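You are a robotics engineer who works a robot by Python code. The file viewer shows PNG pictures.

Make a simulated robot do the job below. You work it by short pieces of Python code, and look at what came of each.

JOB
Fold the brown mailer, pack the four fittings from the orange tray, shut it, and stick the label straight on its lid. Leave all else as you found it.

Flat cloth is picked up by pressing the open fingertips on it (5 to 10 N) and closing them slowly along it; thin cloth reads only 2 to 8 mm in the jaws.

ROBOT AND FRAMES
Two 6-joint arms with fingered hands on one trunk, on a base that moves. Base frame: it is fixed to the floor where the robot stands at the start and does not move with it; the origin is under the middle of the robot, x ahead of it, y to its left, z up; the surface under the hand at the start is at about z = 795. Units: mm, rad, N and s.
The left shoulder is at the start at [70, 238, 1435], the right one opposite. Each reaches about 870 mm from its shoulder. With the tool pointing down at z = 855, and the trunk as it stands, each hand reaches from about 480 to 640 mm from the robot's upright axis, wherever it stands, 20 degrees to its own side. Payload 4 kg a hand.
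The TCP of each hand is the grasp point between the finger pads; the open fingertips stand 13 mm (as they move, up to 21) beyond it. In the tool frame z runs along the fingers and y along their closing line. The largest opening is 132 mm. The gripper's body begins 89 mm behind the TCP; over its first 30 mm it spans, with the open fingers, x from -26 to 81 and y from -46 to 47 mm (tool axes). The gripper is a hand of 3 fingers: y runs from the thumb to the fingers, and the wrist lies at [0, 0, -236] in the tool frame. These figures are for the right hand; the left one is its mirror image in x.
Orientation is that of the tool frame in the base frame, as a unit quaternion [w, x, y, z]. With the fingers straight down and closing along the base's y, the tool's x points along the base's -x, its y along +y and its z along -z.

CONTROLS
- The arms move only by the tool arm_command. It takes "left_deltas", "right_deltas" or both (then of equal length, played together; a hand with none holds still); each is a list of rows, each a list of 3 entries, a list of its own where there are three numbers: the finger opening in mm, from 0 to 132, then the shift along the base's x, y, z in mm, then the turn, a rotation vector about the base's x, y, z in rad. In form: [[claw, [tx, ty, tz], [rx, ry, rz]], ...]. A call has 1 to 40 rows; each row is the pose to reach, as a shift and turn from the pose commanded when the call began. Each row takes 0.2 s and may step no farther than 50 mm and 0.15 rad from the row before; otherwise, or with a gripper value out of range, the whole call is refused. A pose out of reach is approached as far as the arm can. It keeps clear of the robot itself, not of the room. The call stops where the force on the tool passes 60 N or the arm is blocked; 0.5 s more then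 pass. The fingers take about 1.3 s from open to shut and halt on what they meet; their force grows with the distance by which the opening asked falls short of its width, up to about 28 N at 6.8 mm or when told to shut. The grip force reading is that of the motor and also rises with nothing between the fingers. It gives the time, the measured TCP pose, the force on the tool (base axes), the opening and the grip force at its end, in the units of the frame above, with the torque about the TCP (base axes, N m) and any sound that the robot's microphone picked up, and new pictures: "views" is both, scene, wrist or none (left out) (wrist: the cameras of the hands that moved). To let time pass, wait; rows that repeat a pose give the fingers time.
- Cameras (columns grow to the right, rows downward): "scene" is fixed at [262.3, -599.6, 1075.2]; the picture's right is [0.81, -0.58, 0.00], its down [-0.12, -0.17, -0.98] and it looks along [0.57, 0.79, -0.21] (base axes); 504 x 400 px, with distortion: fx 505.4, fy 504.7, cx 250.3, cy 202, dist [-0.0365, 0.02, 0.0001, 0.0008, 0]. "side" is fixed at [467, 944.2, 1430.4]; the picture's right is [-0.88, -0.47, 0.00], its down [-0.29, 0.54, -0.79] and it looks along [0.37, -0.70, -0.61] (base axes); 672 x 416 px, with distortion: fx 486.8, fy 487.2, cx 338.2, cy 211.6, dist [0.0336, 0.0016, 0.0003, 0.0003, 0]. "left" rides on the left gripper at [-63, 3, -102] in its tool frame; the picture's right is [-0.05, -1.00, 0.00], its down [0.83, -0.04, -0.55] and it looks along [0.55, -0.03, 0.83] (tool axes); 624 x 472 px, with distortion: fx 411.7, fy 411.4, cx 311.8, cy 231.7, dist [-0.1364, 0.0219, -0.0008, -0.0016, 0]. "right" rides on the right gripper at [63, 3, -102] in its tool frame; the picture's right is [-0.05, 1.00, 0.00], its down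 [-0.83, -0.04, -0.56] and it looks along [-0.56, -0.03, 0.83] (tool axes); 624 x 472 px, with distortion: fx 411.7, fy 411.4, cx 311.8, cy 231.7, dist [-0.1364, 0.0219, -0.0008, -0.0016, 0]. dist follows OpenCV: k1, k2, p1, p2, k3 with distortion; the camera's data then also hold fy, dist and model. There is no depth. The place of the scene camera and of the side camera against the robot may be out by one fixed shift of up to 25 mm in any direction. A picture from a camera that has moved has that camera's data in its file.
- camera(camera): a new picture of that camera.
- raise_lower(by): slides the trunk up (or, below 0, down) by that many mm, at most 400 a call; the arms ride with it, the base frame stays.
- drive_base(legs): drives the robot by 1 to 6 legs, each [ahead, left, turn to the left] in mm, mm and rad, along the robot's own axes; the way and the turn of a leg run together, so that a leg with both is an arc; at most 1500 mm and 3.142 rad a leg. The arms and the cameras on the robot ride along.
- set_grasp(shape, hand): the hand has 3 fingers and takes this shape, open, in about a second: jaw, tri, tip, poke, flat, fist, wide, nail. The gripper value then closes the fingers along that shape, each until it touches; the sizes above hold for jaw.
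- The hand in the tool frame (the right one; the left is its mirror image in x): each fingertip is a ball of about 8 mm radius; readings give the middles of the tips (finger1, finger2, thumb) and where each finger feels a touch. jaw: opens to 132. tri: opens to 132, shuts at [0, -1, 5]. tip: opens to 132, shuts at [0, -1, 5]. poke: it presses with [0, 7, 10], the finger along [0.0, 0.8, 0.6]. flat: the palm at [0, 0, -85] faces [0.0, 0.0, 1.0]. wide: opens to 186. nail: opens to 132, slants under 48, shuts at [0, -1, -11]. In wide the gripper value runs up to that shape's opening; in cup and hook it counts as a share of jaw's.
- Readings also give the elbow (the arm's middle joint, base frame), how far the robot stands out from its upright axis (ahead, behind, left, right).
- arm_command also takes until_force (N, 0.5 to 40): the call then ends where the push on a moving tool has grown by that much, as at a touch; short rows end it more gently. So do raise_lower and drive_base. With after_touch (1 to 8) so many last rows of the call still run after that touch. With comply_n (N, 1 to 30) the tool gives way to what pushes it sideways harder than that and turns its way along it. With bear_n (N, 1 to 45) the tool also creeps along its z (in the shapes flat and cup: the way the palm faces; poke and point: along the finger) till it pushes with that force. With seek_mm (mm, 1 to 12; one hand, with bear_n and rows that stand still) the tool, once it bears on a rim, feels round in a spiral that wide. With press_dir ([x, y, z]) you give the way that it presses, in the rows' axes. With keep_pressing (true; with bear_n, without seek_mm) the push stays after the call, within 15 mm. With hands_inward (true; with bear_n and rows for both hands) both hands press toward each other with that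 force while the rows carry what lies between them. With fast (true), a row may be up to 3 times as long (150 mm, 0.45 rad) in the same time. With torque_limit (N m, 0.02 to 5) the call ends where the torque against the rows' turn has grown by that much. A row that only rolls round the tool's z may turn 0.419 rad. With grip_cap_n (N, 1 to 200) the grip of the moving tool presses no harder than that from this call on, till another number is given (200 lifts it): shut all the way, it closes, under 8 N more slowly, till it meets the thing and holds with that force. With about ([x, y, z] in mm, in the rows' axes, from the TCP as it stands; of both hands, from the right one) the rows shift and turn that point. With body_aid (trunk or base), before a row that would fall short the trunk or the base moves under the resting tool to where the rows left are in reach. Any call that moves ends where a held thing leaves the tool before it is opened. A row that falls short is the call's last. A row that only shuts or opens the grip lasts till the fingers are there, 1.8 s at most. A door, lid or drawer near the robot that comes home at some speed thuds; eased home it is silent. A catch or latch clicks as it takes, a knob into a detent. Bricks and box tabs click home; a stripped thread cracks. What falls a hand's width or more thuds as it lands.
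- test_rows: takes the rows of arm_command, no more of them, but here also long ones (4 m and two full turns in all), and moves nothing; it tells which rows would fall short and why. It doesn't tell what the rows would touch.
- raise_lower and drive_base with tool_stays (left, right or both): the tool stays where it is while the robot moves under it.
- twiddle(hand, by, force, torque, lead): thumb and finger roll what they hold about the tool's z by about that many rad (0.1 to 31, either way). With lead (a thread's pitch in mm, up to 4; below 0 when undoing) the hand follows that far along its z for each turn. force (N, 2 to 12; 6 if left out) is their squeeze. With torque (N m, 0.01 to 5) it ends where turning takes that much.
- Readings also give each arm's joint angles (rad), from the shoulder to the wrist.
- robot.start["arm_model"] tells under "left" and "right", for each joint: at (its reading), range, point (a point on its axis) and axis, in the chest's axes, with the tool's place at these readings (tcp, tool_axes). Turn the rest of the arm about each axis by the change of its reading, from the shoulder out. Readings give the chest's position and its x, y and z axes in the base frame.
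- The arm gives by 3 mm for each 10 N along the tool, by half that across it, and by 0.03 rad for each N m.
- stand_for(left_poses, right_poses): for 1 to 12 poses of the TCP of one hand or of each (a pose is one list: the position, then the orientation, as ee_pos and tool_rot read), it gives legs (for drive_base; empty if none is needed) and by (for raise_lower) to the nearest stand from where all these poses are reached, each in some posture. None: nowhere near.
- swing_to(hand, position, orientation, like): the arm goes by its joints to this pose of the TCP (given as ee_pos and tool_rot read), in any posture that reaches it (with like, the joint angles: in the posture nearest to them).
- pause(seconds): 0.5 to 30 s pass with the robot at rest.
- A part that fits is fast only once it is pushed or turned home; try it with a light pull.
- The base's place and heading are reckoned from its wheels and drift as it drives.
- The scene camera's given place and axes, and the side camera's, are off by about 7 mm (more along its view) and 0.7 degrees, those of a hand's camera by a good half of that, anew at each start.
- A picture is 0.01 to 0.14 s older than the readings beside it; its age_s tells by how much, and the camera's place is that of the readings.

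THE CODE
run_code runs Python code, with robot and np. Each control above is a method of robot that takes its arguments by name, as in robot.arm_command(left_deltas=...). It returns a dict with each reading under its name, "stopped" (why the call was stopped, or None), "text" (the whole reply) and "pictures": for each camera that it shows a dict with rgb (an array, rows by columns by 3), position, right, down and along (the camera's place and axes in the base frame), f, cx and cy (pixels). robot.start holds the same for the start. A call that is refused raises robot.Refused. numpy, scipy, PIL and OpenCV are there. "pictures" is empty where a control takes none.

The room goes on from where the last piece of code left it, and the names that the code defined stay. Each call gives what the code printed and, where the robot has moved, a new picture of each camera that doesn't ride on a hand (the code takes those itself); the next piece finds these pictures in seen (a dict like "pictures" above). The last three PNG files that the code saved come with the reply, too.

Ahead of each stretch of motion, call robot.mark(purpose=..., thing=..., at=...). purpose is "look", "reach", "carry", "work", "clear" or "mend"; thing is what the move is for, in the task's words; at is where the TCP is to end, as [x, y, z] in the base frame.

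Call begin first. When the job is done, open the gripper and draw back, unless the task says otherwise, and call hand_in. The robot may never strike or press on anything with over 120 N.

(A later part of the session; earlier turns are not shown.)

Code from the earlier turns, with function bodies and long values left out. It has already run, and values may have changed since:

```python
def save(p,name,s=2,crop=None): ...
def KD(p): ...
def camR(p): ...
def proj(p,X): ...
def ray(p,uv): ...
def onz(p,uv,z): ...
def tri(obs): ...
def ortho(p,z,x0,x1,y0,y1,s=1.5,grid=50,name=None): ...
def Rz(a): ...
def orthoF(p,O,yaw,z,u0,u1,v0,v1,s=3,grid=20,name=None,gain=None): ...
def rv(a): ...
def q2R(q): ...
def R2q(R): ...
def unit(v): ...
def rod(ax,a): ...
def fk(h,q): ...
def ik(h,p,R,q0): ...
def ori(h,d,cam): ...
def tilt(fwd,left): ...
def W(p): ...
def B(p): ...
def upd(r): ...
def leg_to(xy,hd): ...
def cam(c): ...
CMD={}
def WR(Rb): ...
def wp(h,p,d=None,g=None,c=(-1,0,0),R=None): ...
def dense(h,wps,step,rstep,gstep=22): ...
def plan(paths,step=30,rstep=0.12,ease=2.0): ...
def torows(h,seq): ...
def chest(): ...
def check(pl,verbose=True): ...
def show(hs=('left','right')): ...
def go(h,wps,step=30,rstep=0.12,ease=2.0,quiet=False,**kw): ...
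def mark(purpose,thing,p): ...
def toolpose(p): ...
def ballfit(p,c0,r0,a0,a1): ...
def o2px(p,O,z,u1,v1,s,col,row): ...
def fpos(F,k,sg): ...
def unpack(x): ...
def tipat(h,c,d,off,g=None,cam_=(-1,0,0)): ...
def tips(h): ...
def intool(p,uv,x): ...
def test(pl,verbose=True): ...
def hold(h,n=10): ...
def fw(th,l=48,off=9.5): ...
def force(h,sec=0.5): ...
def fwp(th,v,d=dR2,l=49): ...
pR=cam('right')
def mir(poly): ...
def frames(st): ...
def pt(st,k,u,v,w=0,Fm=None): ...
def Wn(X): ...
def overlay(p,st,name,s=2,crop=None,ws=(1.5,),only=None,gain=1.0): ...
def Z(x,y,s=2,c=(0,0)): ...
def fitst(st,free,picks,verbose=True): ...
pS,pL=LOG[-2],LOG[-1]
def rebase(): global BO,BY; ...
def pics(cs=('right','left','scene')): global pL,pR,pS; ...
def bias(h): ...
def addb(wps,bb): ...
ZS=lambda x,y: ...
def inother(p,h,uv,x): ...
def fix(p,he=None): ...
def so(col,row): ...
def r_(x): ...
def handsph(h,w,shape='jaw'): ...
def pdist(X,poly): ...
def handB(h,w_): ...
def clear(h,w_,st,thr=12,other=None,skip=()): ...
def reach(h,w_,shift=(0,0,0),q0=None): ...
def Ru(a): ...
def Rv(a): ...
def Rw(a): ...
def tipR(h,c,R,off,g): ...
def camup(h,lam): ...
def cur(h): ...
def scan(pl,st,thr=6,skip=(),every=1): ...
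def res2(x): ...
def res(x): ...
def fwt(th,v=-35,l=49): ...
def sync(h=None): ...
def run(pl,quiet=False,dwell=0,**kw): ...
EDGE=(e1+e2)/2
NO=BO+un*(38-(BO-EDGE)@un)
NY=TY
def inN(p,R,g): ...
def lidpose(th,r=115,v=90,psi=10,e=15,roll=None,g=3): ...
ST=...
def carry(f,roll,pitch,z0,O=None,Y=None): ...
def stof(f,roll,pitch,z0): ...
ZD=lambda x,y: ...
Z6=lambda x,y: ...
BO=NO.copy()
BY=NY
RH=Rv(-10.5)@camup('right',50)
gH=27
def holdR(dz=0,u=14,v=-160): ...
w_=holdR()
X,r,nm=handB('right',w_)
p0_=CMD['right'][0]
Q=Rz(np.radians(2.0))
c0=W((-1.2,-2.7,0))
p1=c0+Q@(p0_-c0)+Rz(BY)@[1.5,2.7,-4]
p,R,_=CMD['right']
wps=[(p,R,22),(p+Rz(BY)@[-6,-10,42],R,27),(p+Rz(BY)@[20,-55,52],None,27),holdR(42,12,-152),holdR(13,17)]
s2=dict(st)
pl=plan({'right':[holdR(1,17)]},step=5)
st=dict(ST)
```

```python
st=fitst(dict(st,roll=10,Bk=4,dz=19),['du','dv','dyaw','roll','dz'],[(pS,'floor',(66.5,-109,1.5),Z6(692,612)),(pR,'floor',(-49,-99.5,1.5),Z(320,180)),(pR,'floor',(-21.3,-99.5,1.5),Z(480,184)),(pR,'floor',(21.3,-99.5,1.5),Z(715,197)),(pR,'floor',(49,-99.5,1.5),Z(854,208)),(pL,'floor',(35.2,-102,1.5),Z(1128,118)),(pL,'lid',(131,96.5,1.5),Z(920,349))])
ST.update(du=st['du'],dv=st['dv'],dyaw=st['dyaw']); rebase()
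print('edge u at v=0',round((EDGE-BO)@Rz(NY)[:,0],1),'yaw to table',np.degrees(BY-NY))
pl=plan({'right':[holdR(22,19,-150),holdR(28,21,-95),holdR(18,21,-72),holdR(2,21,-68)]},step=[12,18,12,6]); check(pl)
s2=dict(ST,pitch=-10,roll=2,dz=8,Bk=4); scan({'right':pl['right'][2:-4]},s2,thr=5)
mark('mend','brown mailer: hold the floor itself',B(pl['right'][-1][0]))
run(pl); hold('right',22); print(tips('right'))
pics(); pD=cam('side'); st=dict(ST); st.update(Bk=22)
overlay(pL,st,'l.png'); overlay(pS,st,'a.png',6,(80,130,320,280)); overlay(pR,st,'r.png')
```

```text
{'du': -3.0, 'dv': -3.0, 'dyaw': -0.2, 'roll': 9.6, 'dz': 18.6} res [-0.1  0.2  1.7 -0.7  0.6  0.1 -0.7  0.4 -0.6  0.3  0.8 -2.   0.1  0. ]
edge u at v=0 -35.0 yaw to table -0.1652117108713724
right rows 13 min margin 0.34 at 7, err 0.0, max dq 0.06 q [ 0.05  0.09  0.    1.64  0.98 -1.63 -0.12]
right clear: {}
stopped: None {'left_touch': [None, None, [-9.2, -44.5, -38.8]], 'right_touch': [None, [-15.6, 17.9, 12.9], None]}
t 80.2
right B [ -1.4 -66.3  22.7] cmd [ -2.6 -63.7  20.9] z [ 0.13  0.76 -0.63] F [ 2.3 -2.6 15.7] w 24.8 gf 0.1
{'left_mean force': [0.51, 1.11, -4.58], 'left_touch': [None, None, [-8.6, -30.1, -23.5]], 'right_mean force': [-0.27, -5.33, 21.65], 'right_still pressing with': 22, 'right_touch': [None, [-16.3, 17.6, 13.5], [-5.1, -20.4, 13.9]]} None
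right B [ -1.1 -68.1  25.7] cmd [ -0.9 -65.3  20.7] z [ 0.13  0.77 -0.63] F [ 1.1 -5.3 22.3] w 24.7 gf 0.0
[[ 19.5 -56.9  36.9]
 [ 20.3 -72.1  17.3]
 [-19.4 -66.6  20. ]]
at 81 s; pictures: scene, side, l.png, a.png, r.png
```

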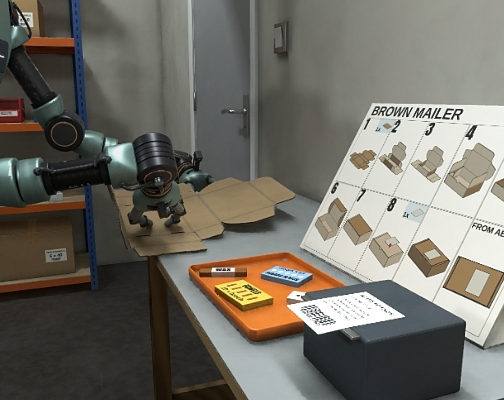

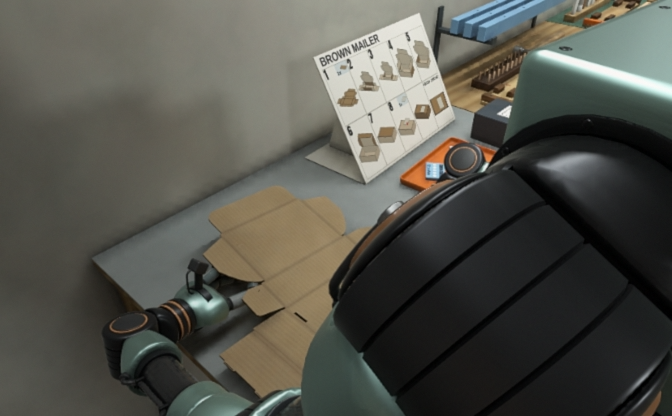

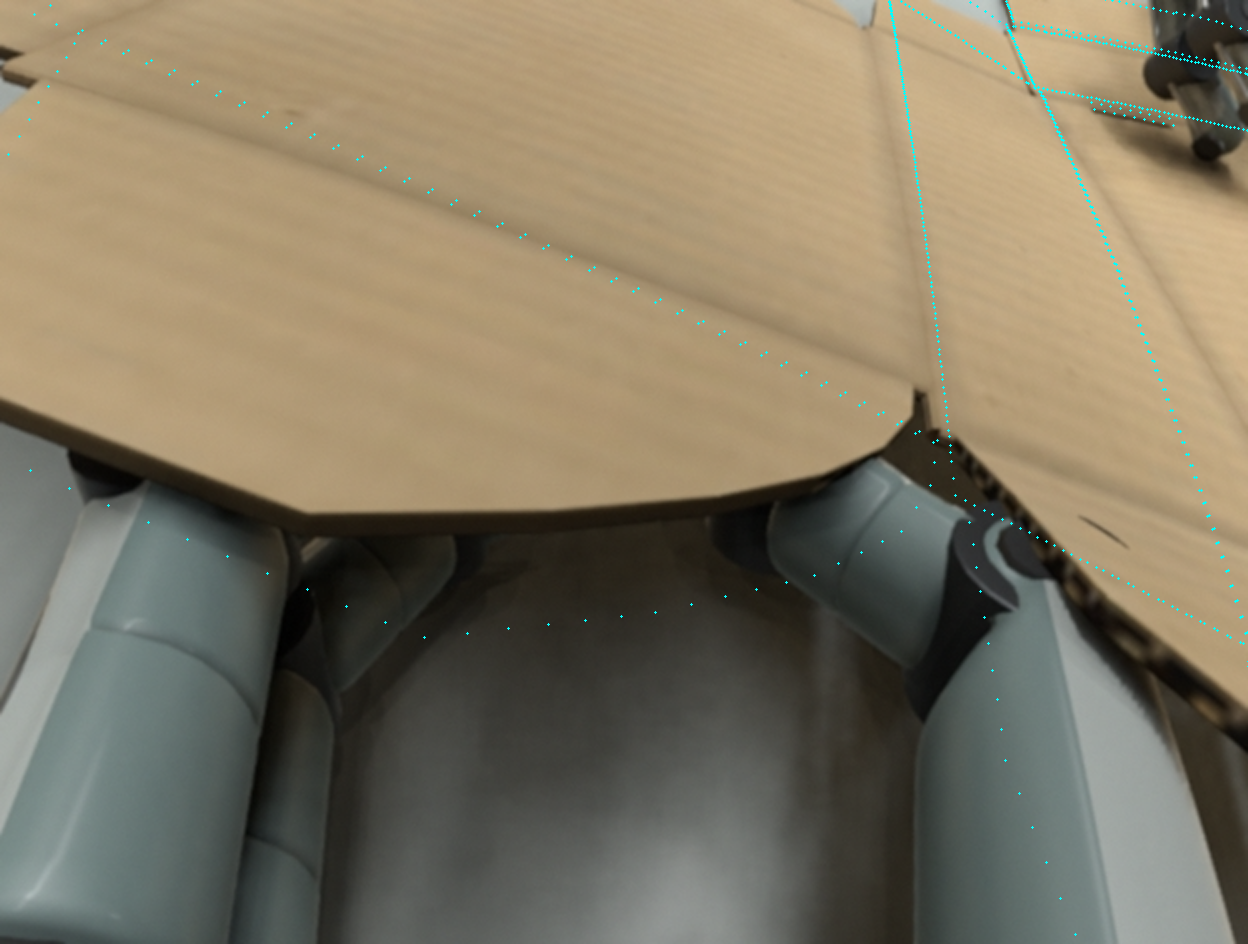

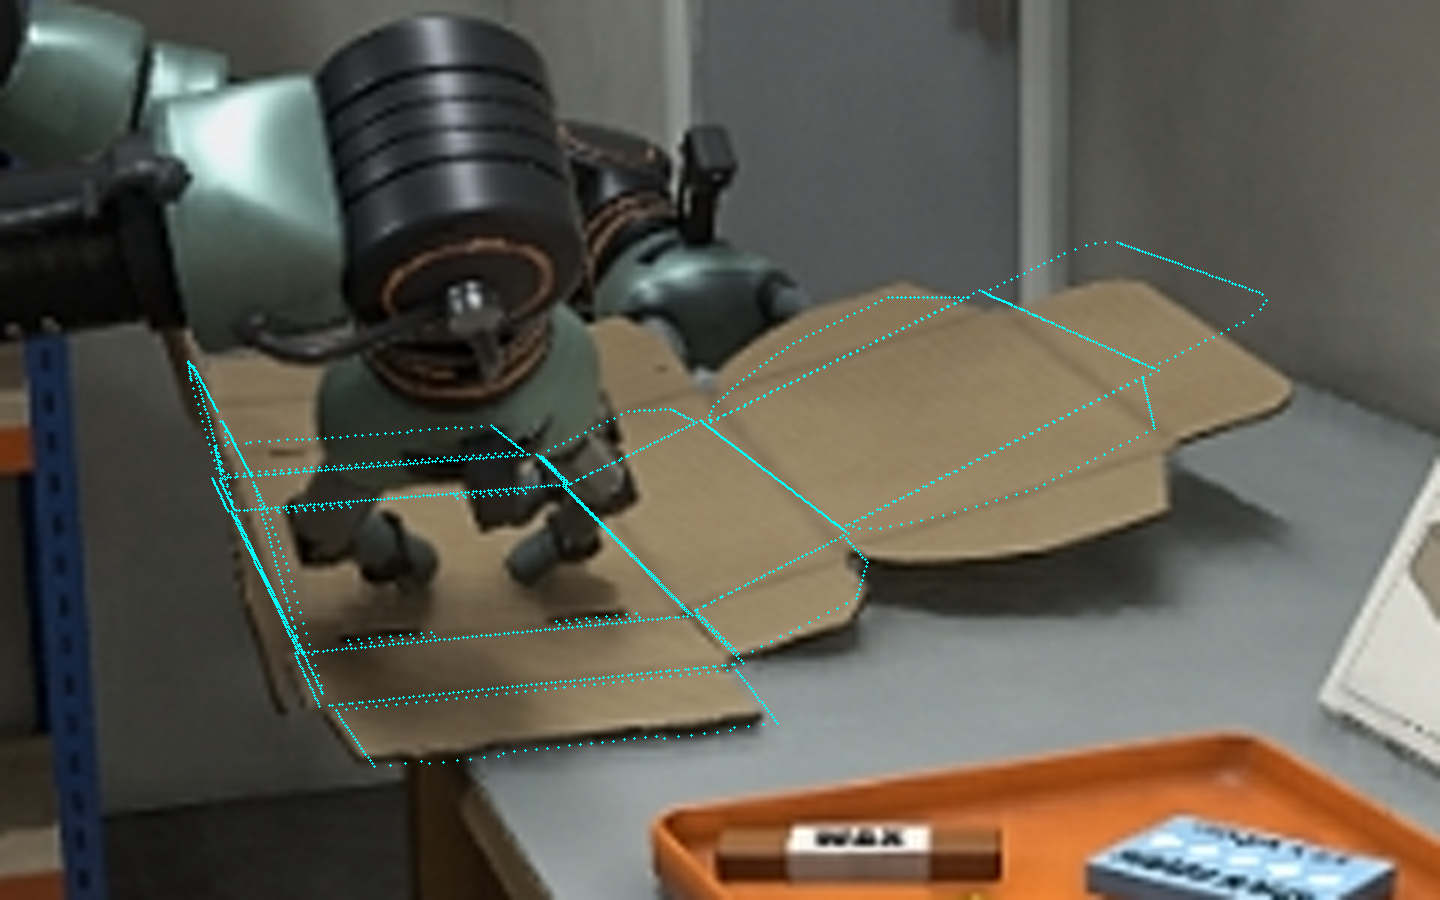

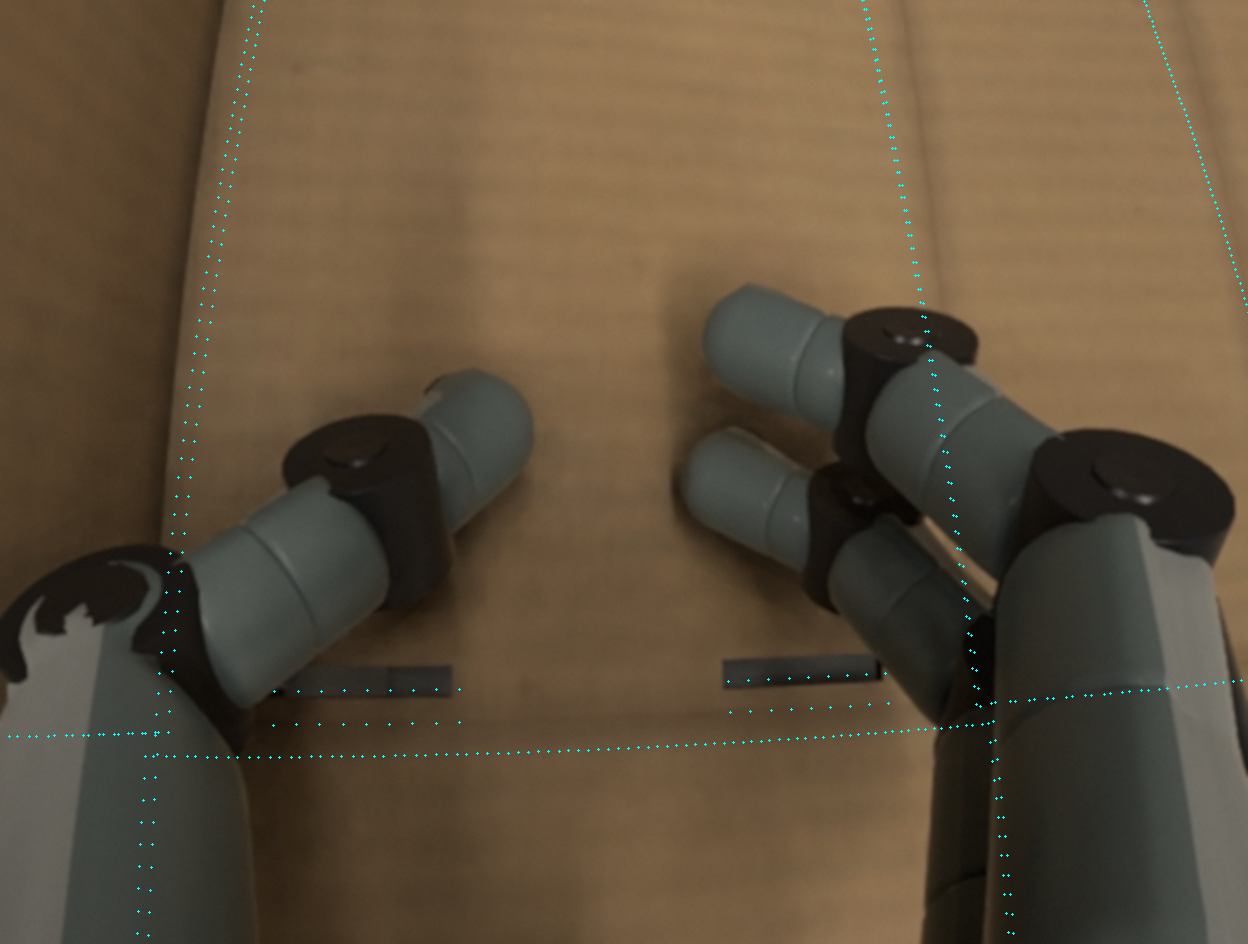

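```python
def lw(th,r=130,roll=None,v=88,psi=6,e=13):
    p,R,g=lidpose(th,r,v,psi,e,th+3 if roll is None else roll); return wp('left',p,g=g,R=R)
wps=[lw(26,126,16,90,8,14),lw(38,130,38),lw(55),lw(72),lw(88)]
pl=plan({'left':wps},step=13); check(pl)
for th,w_ in zip((26,38,55,72,88),wps):
    s2=dict(ST,Bk=th-2,lid=4); print(th,clear('left',w_,s2,6,cur('right')),clear('right',cur('right'),s2,6,skip=('f2_0tip','th_0tip','f2_0','th_0')))
mark('work','brown mailer: fold the back wall up',B(wps[-1][0]))
run(pl,dwell=2); sync(); print(tips('right'))
pics(); pD=cam('side'); st=dict(ST); st.update(Bk=84,lid=6)
overlay(pD,st,'s.png',4,(100,130,400,400)); overlay(pS,st,'a.png',6,(80,80,320,280)); overlay(pR,st,'r.png')
```

```text
left rows 17 min margin 0.55 at 2, err 0.0, max dq 0.12 q [ 0.12  0.21  0.    1.56  1.52 -1.37 -1.45]
26 {'lid': (0, 'f1_0'), 'eBL': (5, 'th_2'), 'wL': (-12, 'f1_2')} {}
38 {'lid': (-2, 'f1_0'), 'wL': (-12, 'f1_2')} {}
55 {'lid': (-2, 'f1_0'), 'wL': (-12, 'f1_2')} {}
72 {'lid': (-2, 'f1_0'), 'wL': (-12, 'f1_2')} {}
88 {'lid': (-1, 'f1_0'), 'wL': (-10, 'f1_2')} {}
stopped: None {'left_mean force': [1.3, -0.23, 0.1], 'left_touch': [[-21.4, 35.5, -56.3], None, None], 'right_mean force': [-4.86, -1.04, 21.54], 'right_still pressing with': 22, 'right_touch': [None, [-16.1, 20.9, 14.2], [-5.3, -25.9, 14.9]]}
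t 86.3
left B [ 92.   94.1 122.5] cmd [ 92.2  95.7 123.3] z [ 0.11 -0.97 -0.22] F [ 1.5 -1.3  0.5] w 1.8 gf 0.0
[[ 15.4 -54.4  32. ]
 [ 17.4 -69.4  12.8]
 [-27.7 -62.8  15.2]]
at 86 s; pictures: scene, side, s.png, a.png, r.png
```

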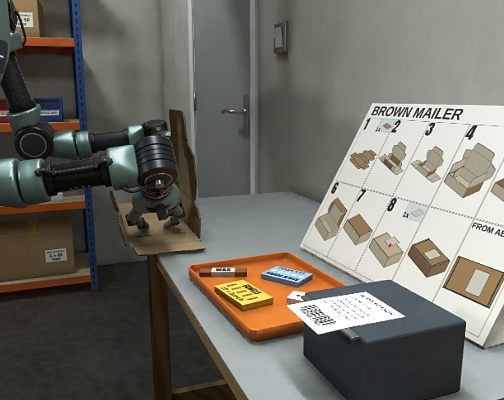

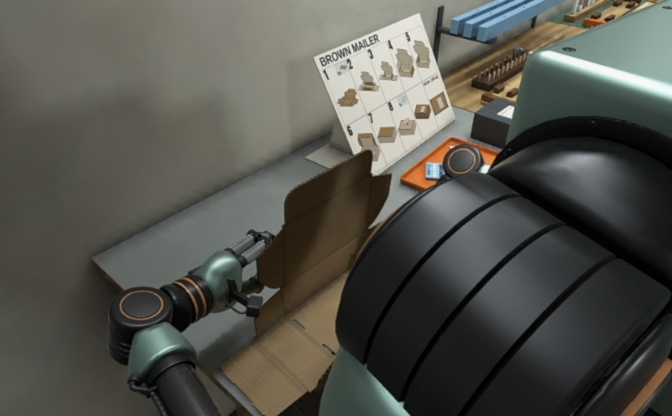

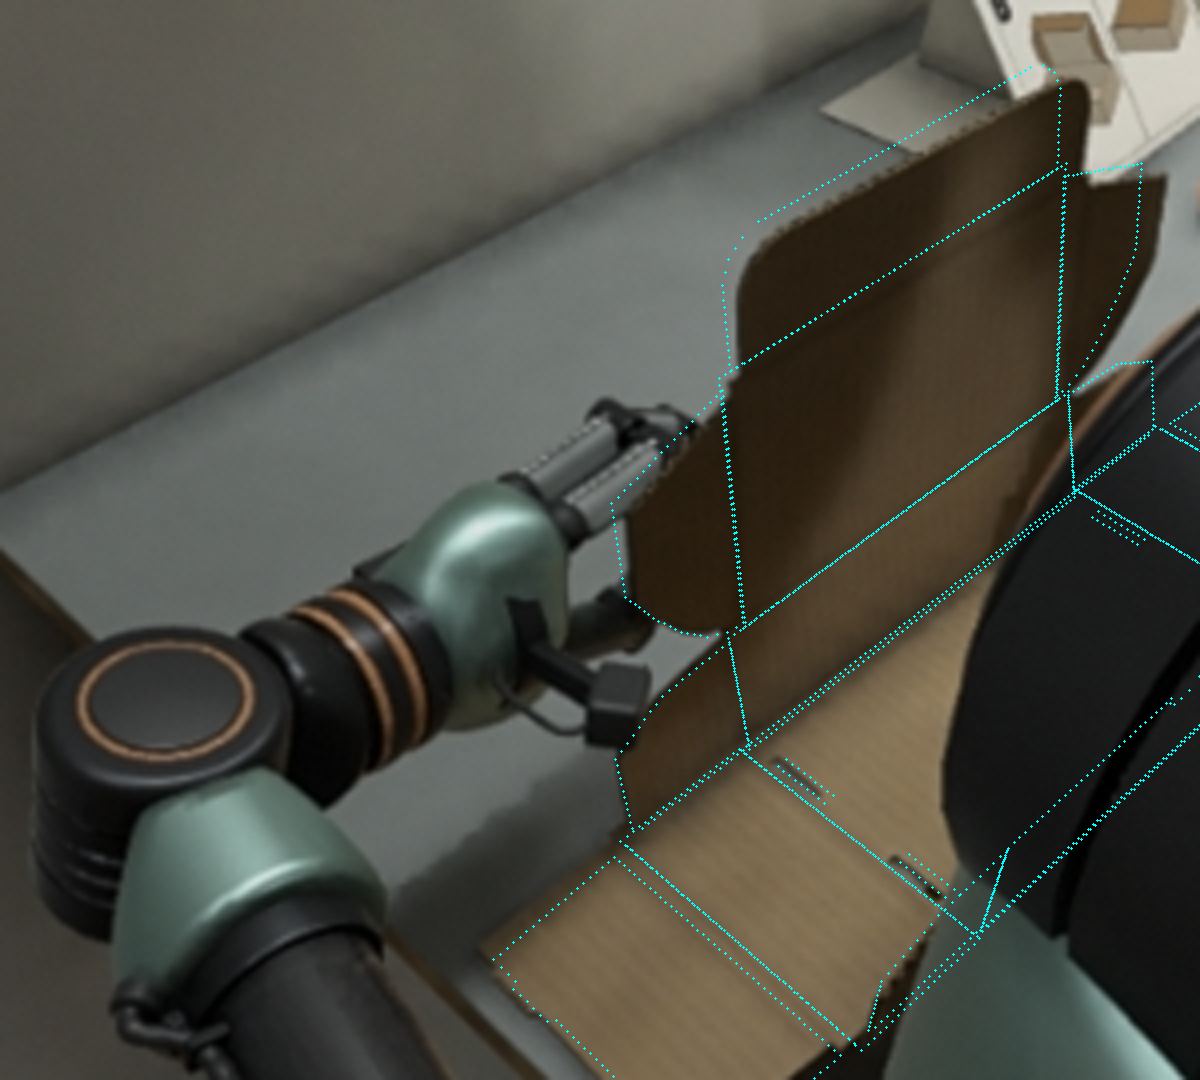

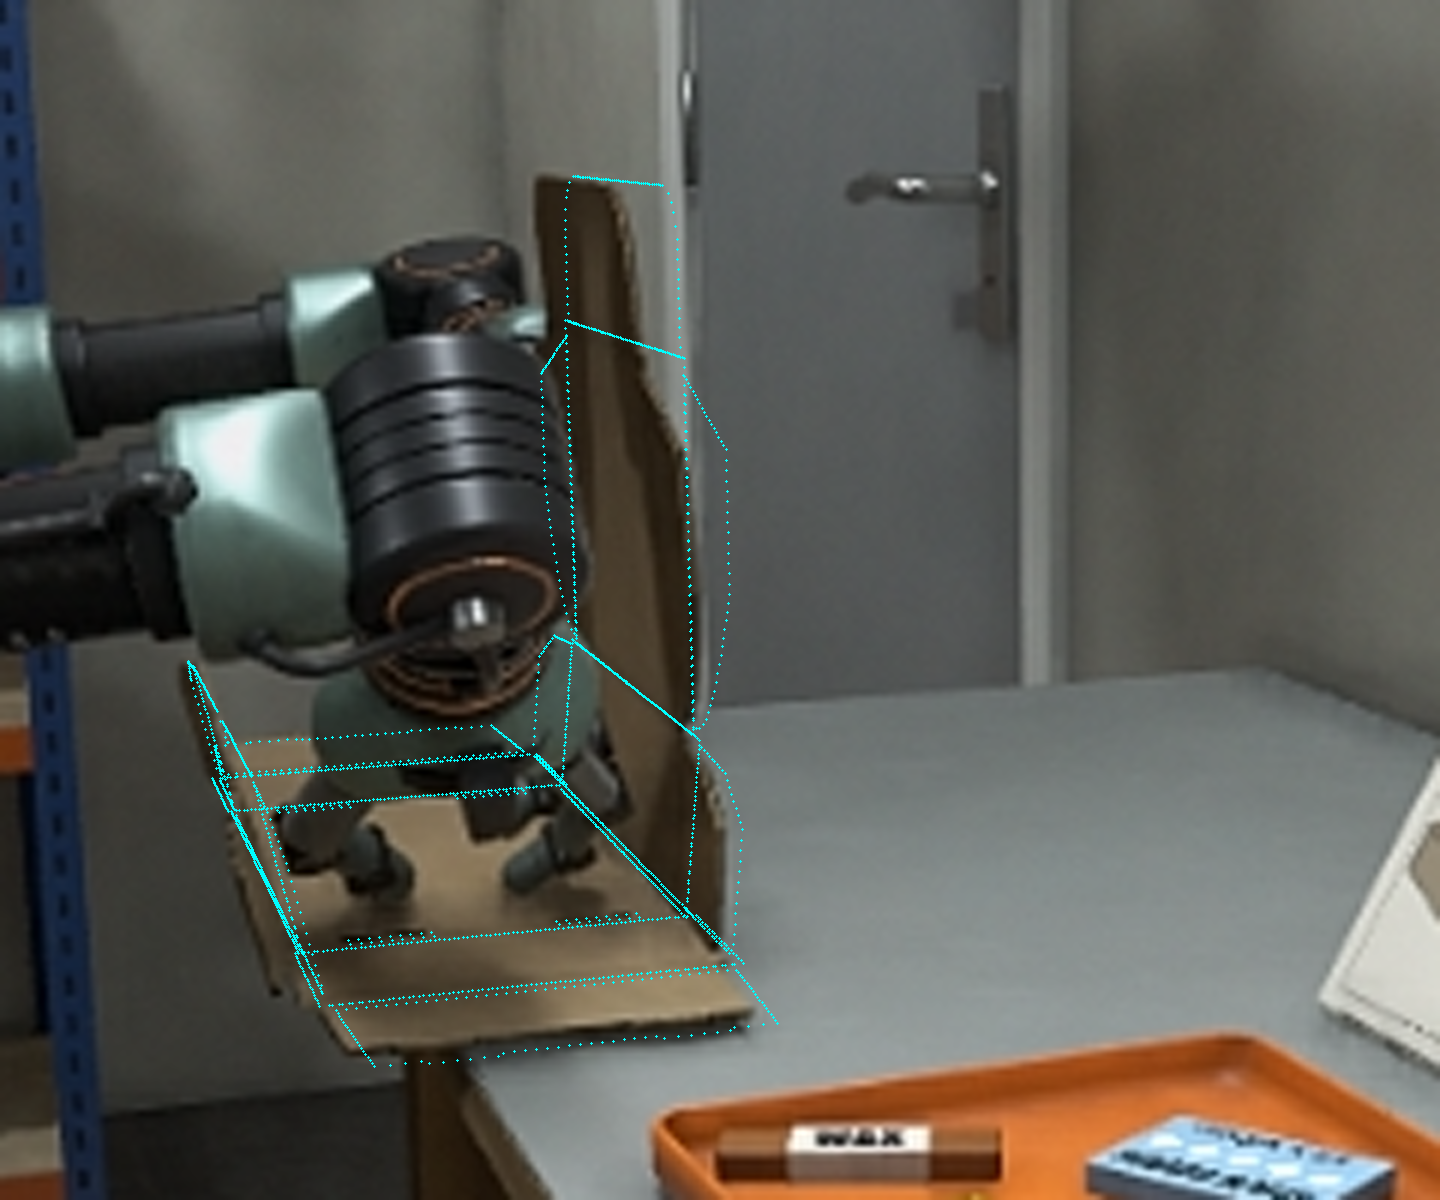

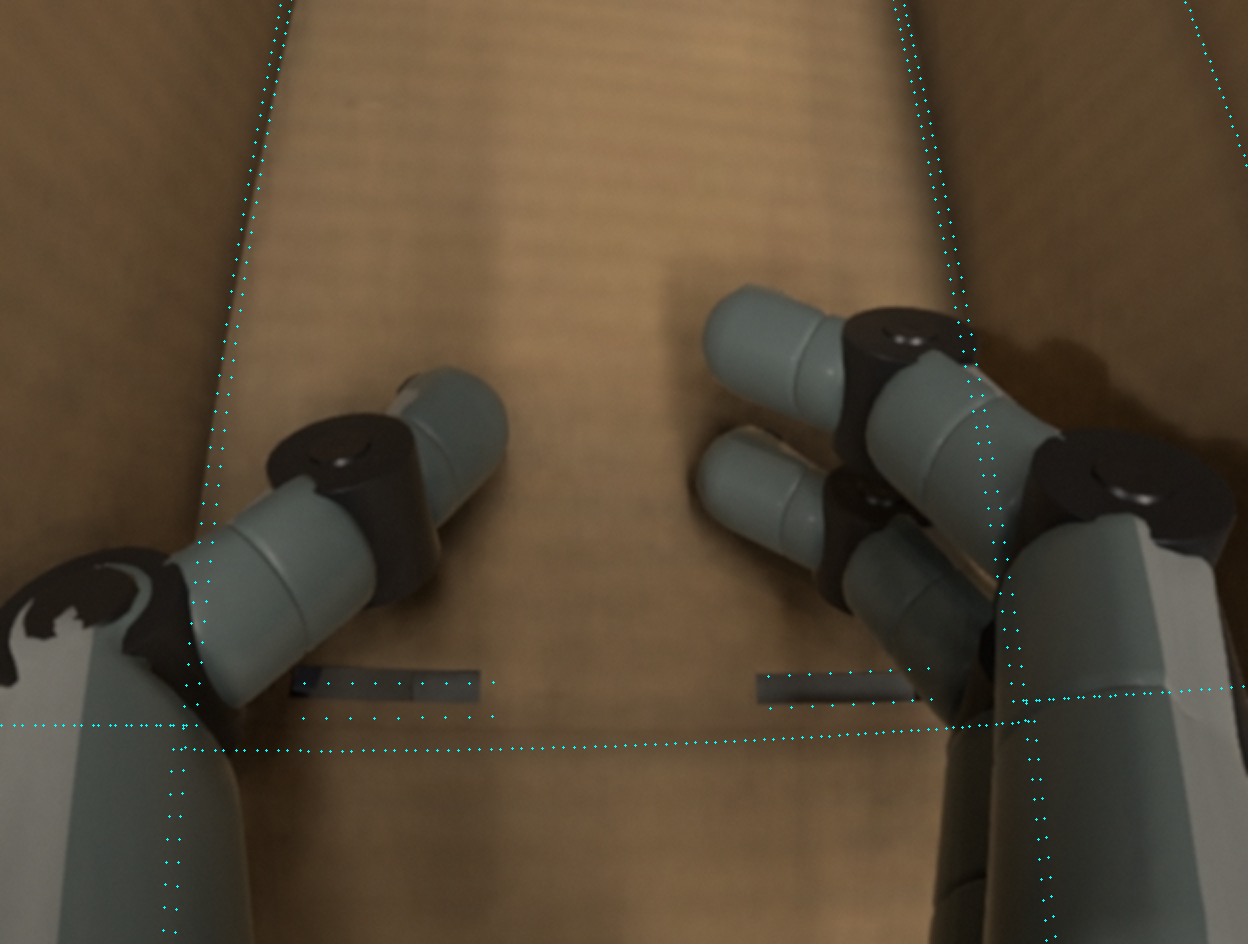

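```python
Z6=lambda x,y:Z(x,y,6,(80,80)); ZD=lambda x,y:Z(x,y,4,(100,130))
st=fitst(st,['du','dv','dyaw','Bk','lid'],[(pR,'floor',(-49,-99.5,1.5),Z(293,667)),(pR,'floor',(-21.3,-99.5,1.5),Z(480,672)),(pR,'floor',(21.3,-99.5,1.5),Z(757,675)),(pR,'floor',(21.3,-104.5,1.5),Z(757,705)),
  (pD,'iL',(60.8,239.5,1.5),ZD(481,945)),(pS,'eBR',(111.6,-167.5,0),Z6(722,830)),(pS,'wR',(233,-151,0),Z6(683,450)),(pD,'wR',(233,-151,0),ZD(1166,175)),(pD,'eBL',(111.6,167.5,0),ZD(616,758))])
ST.update(du=st['du'],dv=st['dv'],dyaw=st['dyaw']); rebase()
def edgeu(v): 
    n=Rz(NY)[:,0]; return ((EDGE-W((0,v,0)))@n)/(Rz(BY)[:,0]@n)
print('edge',[round(edgeu(v),1) for v in(-215,-160,0,215)])
pl=plan({'left':[lw(65),lw(41,130,41)]},step=20); check(pl)
mark('work','brown mailer: ease the lid back',B(pl['left'][-1][0]))
run(pl,dwell=2); pics(); st=dict(ST,Bk=46,lid=0)
overlay(pS,st,'a.png',6,(80,80,320,280))
```

```text
{'du': 0.9, 'dv': 1.1, 'dyaw': -1.6, 'Bk': 91.7, 'lid': 0.5} res [ 0.1  0.1  0.2  0.  -0.4 -0.7  0.1  0.5  0.   0.5 -0.7  0.2  0.1  0.
  0.3 -0.4 -0.4 -0.5]
edge [np.float64(-29.3), np.float64(-31.0), np.float64(-35.9), np.float64(-42.5)]
left rows 10 min margin 0.55 at 9, err 0.0, max dq 0.09 q [ 0.49  0.15  0.    0.87  1.51 -1.42 -0.91]
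stopped: None {'left_mean force': [0.48, -0.02, -0.05], 'left_touch': [[-21.2, 34.6, -65.3], None, None], 'right_mean force': [-2.46, -0.82, 21.9], 'right_still pressing with': 22, 'right_touch': [None, [-16.1, 18.7, 13.3], [-4.9, -23.5, 14.6]]}
t 89.2
left B [174.1  97.1  66.4] cmd [171.   95.9  65.8] z [ 0.1  -0.97 -0.23] F [-0.2  0.2 -0.4] w 1.8 gf 0.0
at 89 s; pictures: scene, side, a.png
```

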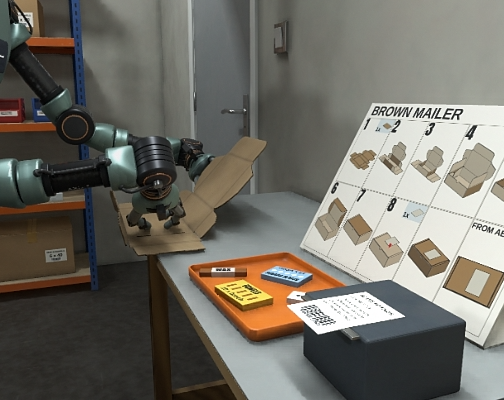

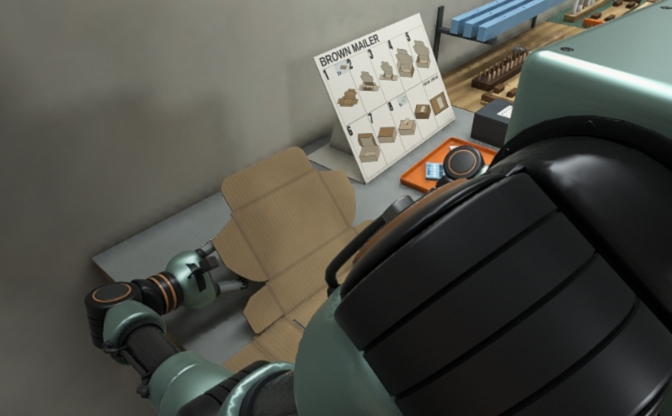

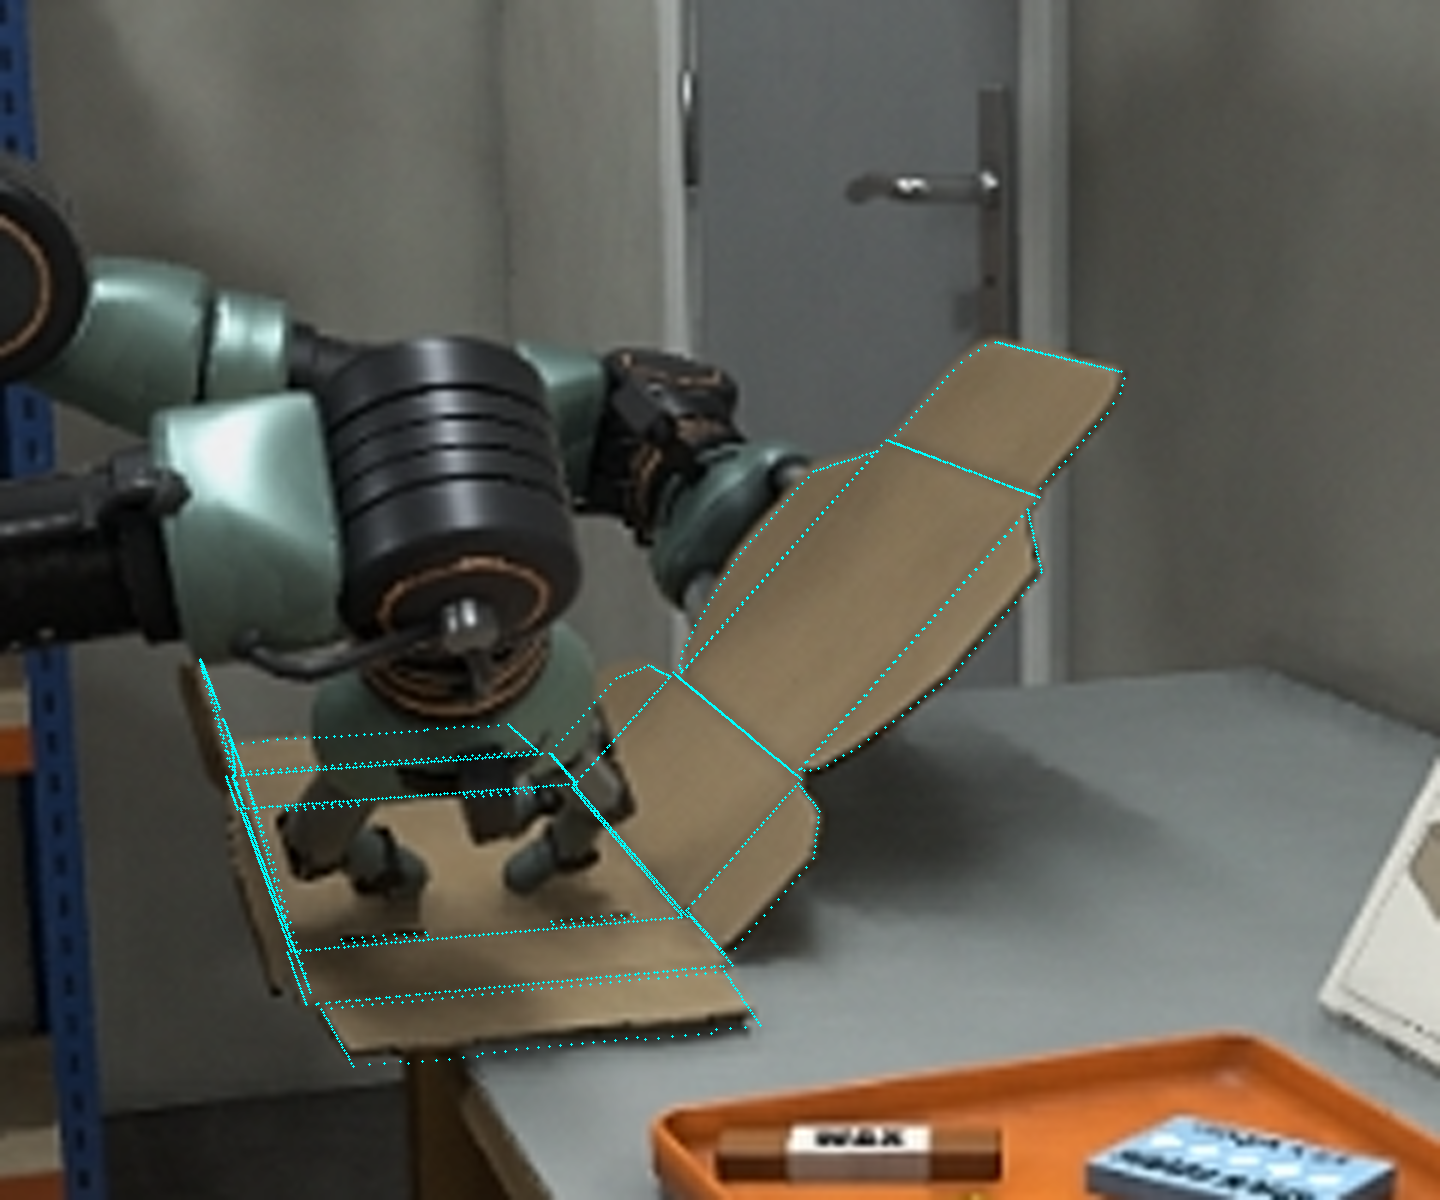

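```python
pl=plan({'left':[lw(35,130,36)]},step=8); run(pl,quiet=True)
pl=plan({'right':[holdR(14,19,-78),holdR(16,23,-145),holdR(3,24,-163)]},step=[8,22,8]); check(pl)
mark('reach','brown mailer: hold the right side panel',B(pl['right'][-1][0]))
run(pl); mark('work','brown mailer: hold the side panel down',B(pl['right'][-1][0])); hold('right',28); print(tips('right'))
arc=[(55,58,13),(80,82,13),(105,102,16),(122,114,21),(133,122,25)]
wps=[lw(th,130,ro,88,6,e) for th,ro,e in arc]
pl=plan({'left':wps},step=16); check(pl); test(pl)
for (th,_,_),w_ in zip(arc,wps):
    s2=dict(ST,Bk=th+2,lid=1); print(th,clear('left',w_,s2,8,cur('right')),clear('right',cur('right'),s2,6,skip=('f2_0tip','th_0tip','f2_0','th_0')))
pics(); overlay(pR,dict(ST,Bk=42),'r.png')
```

```text
stopped: None {'right_still pressing with': 22, 'right_touch': [None, [-15.8, 26.7, 16.2], [-4.7, -22.8, 14.4]]}
right rows 11 min margin 0.38 at 2, err 0.0, max dq 0.07 q [ 0.08  0.35  0.    1.55  1.24 -1.58 -0.16]
stopped: None {'right_touch': [None, [-15.3, 20.7, 14.1], [-4.7, -24.7, 13.6]]}
t 93.0
right B [  -1.  -160.1   20.2] cmd [   0.4 -158.7   21.9] z [ 0.11  0.76 -0.64] F [0.4 2.4 7.1] w 27.1 gf 0.1
{'left_mean force': [0.1, 0.21, -0.43], 'right_mean force': [-3.64, 1.37, 23.18], 'right_still pressing with': 28, 'right_touch': [None, [-15.7, 21.1, 13.9], [-4.8, -24.7, 14.1]]} None
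right B [  -1.1 -160.    19.7] cmd [  -0.2 -158.2   13.7] z [ 0.11  0.77 -0.63] F [-4.5  1.5 29.1] w 28.1 gf 0.1
[[  19.5 -148.6   30.6]
 [  22.8 -163.3   11.1]
 [ -21.5 -156.7   13.8]]
left rows 16 min margin 0.54 at 0, err 0.0, max dq 0.10 q [-0.11  0.19  0.    1.91  1.28 -1.42 -1.8 ]
55 {'lid': (3, 'f1_0'), 'wL': (-10, 'f1_2')} {'table': (4, 'f2_0tip')}
80 {'lid': (4, 'f1_1'), 'wL': (-5, 'f1_2')} {'table': (4, 'f2_0tip')}
105 {'lid': (6, 'f1_0tip'), 'wL': (4, 'f1_2')} {'table': (4, 'f2_0tip')}
122 {'lid': (6, 'f1_0tip')} {'eBR': (-2, 'f1_1'), 'table': (4, 'f2_0tip')}
133 {'lid': (6, 'f1_0tip')} {'eBR': (-4, 'f1_0'), 'table': (4, 'f2_0tip')}
at 94 s; pictures: scene, side, r.png
```

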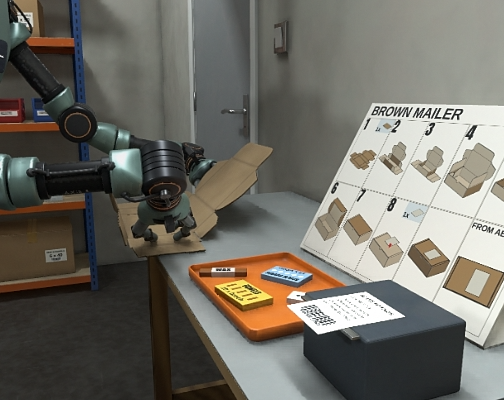

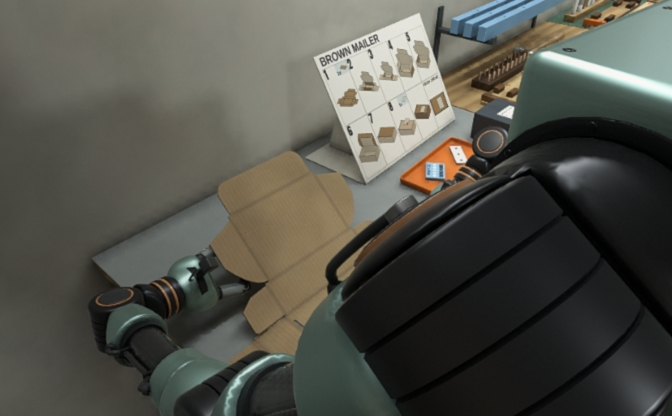

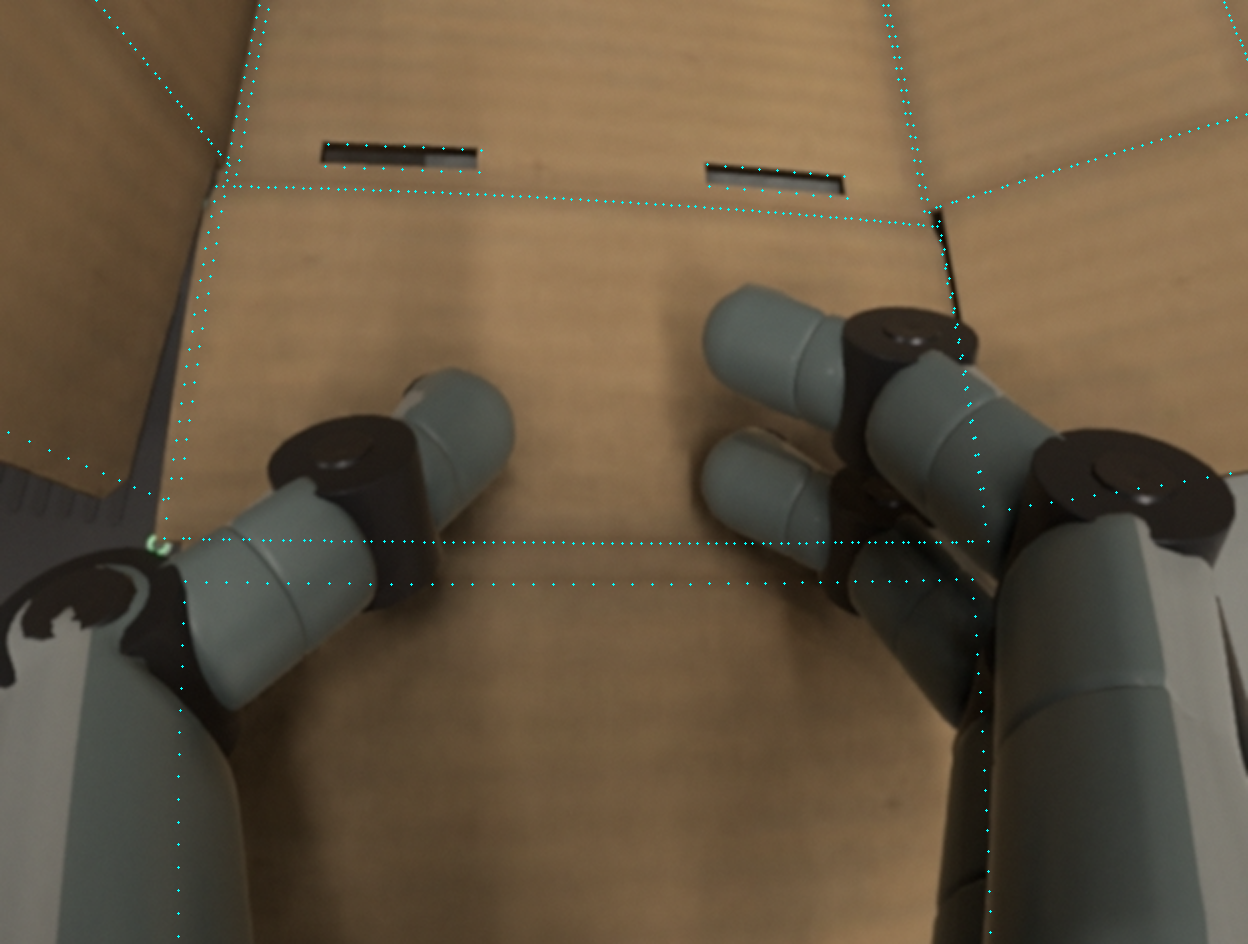

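```python
mark('work','brown mailer: crease the back wall',B(wps[-1][0]))
run(pl,dwell=2)
pics(); pD=cam('side'); st=dict(ST); st.update(Bk=132,lid=1)
overlay(pD,st,'s.png',4,(100,130,400,400)); overlay(pS,st,'a.png',6,(80,80,320,280)); overlay(pR,st,'r.png')
```

```text
stopped: None {'left_mean force': [1.36, -0.5, 0.39], 'left_touch': [[-16.8, 7.9, 8.9], None, None], 'right_mean force': [-3.31, 0.22, 26.79], 'right_still pressing with': 28, 'right_touch': [[13.2, 45.2, -7.1], [-16.9, 20.8, 14.4], [-5.8, -24.1, 14.1]]}
t 98.0
left B [ -1.2  94.4 103.9] cmd [ -0.6  94.4 103.3] z [ 0.1  -0.9  -0.42] F [ 1.2 -0.4  0.9] w 2.1 gf 0.0
at 98 s; pictures: scene, side, s.png, a.png, r.png
```

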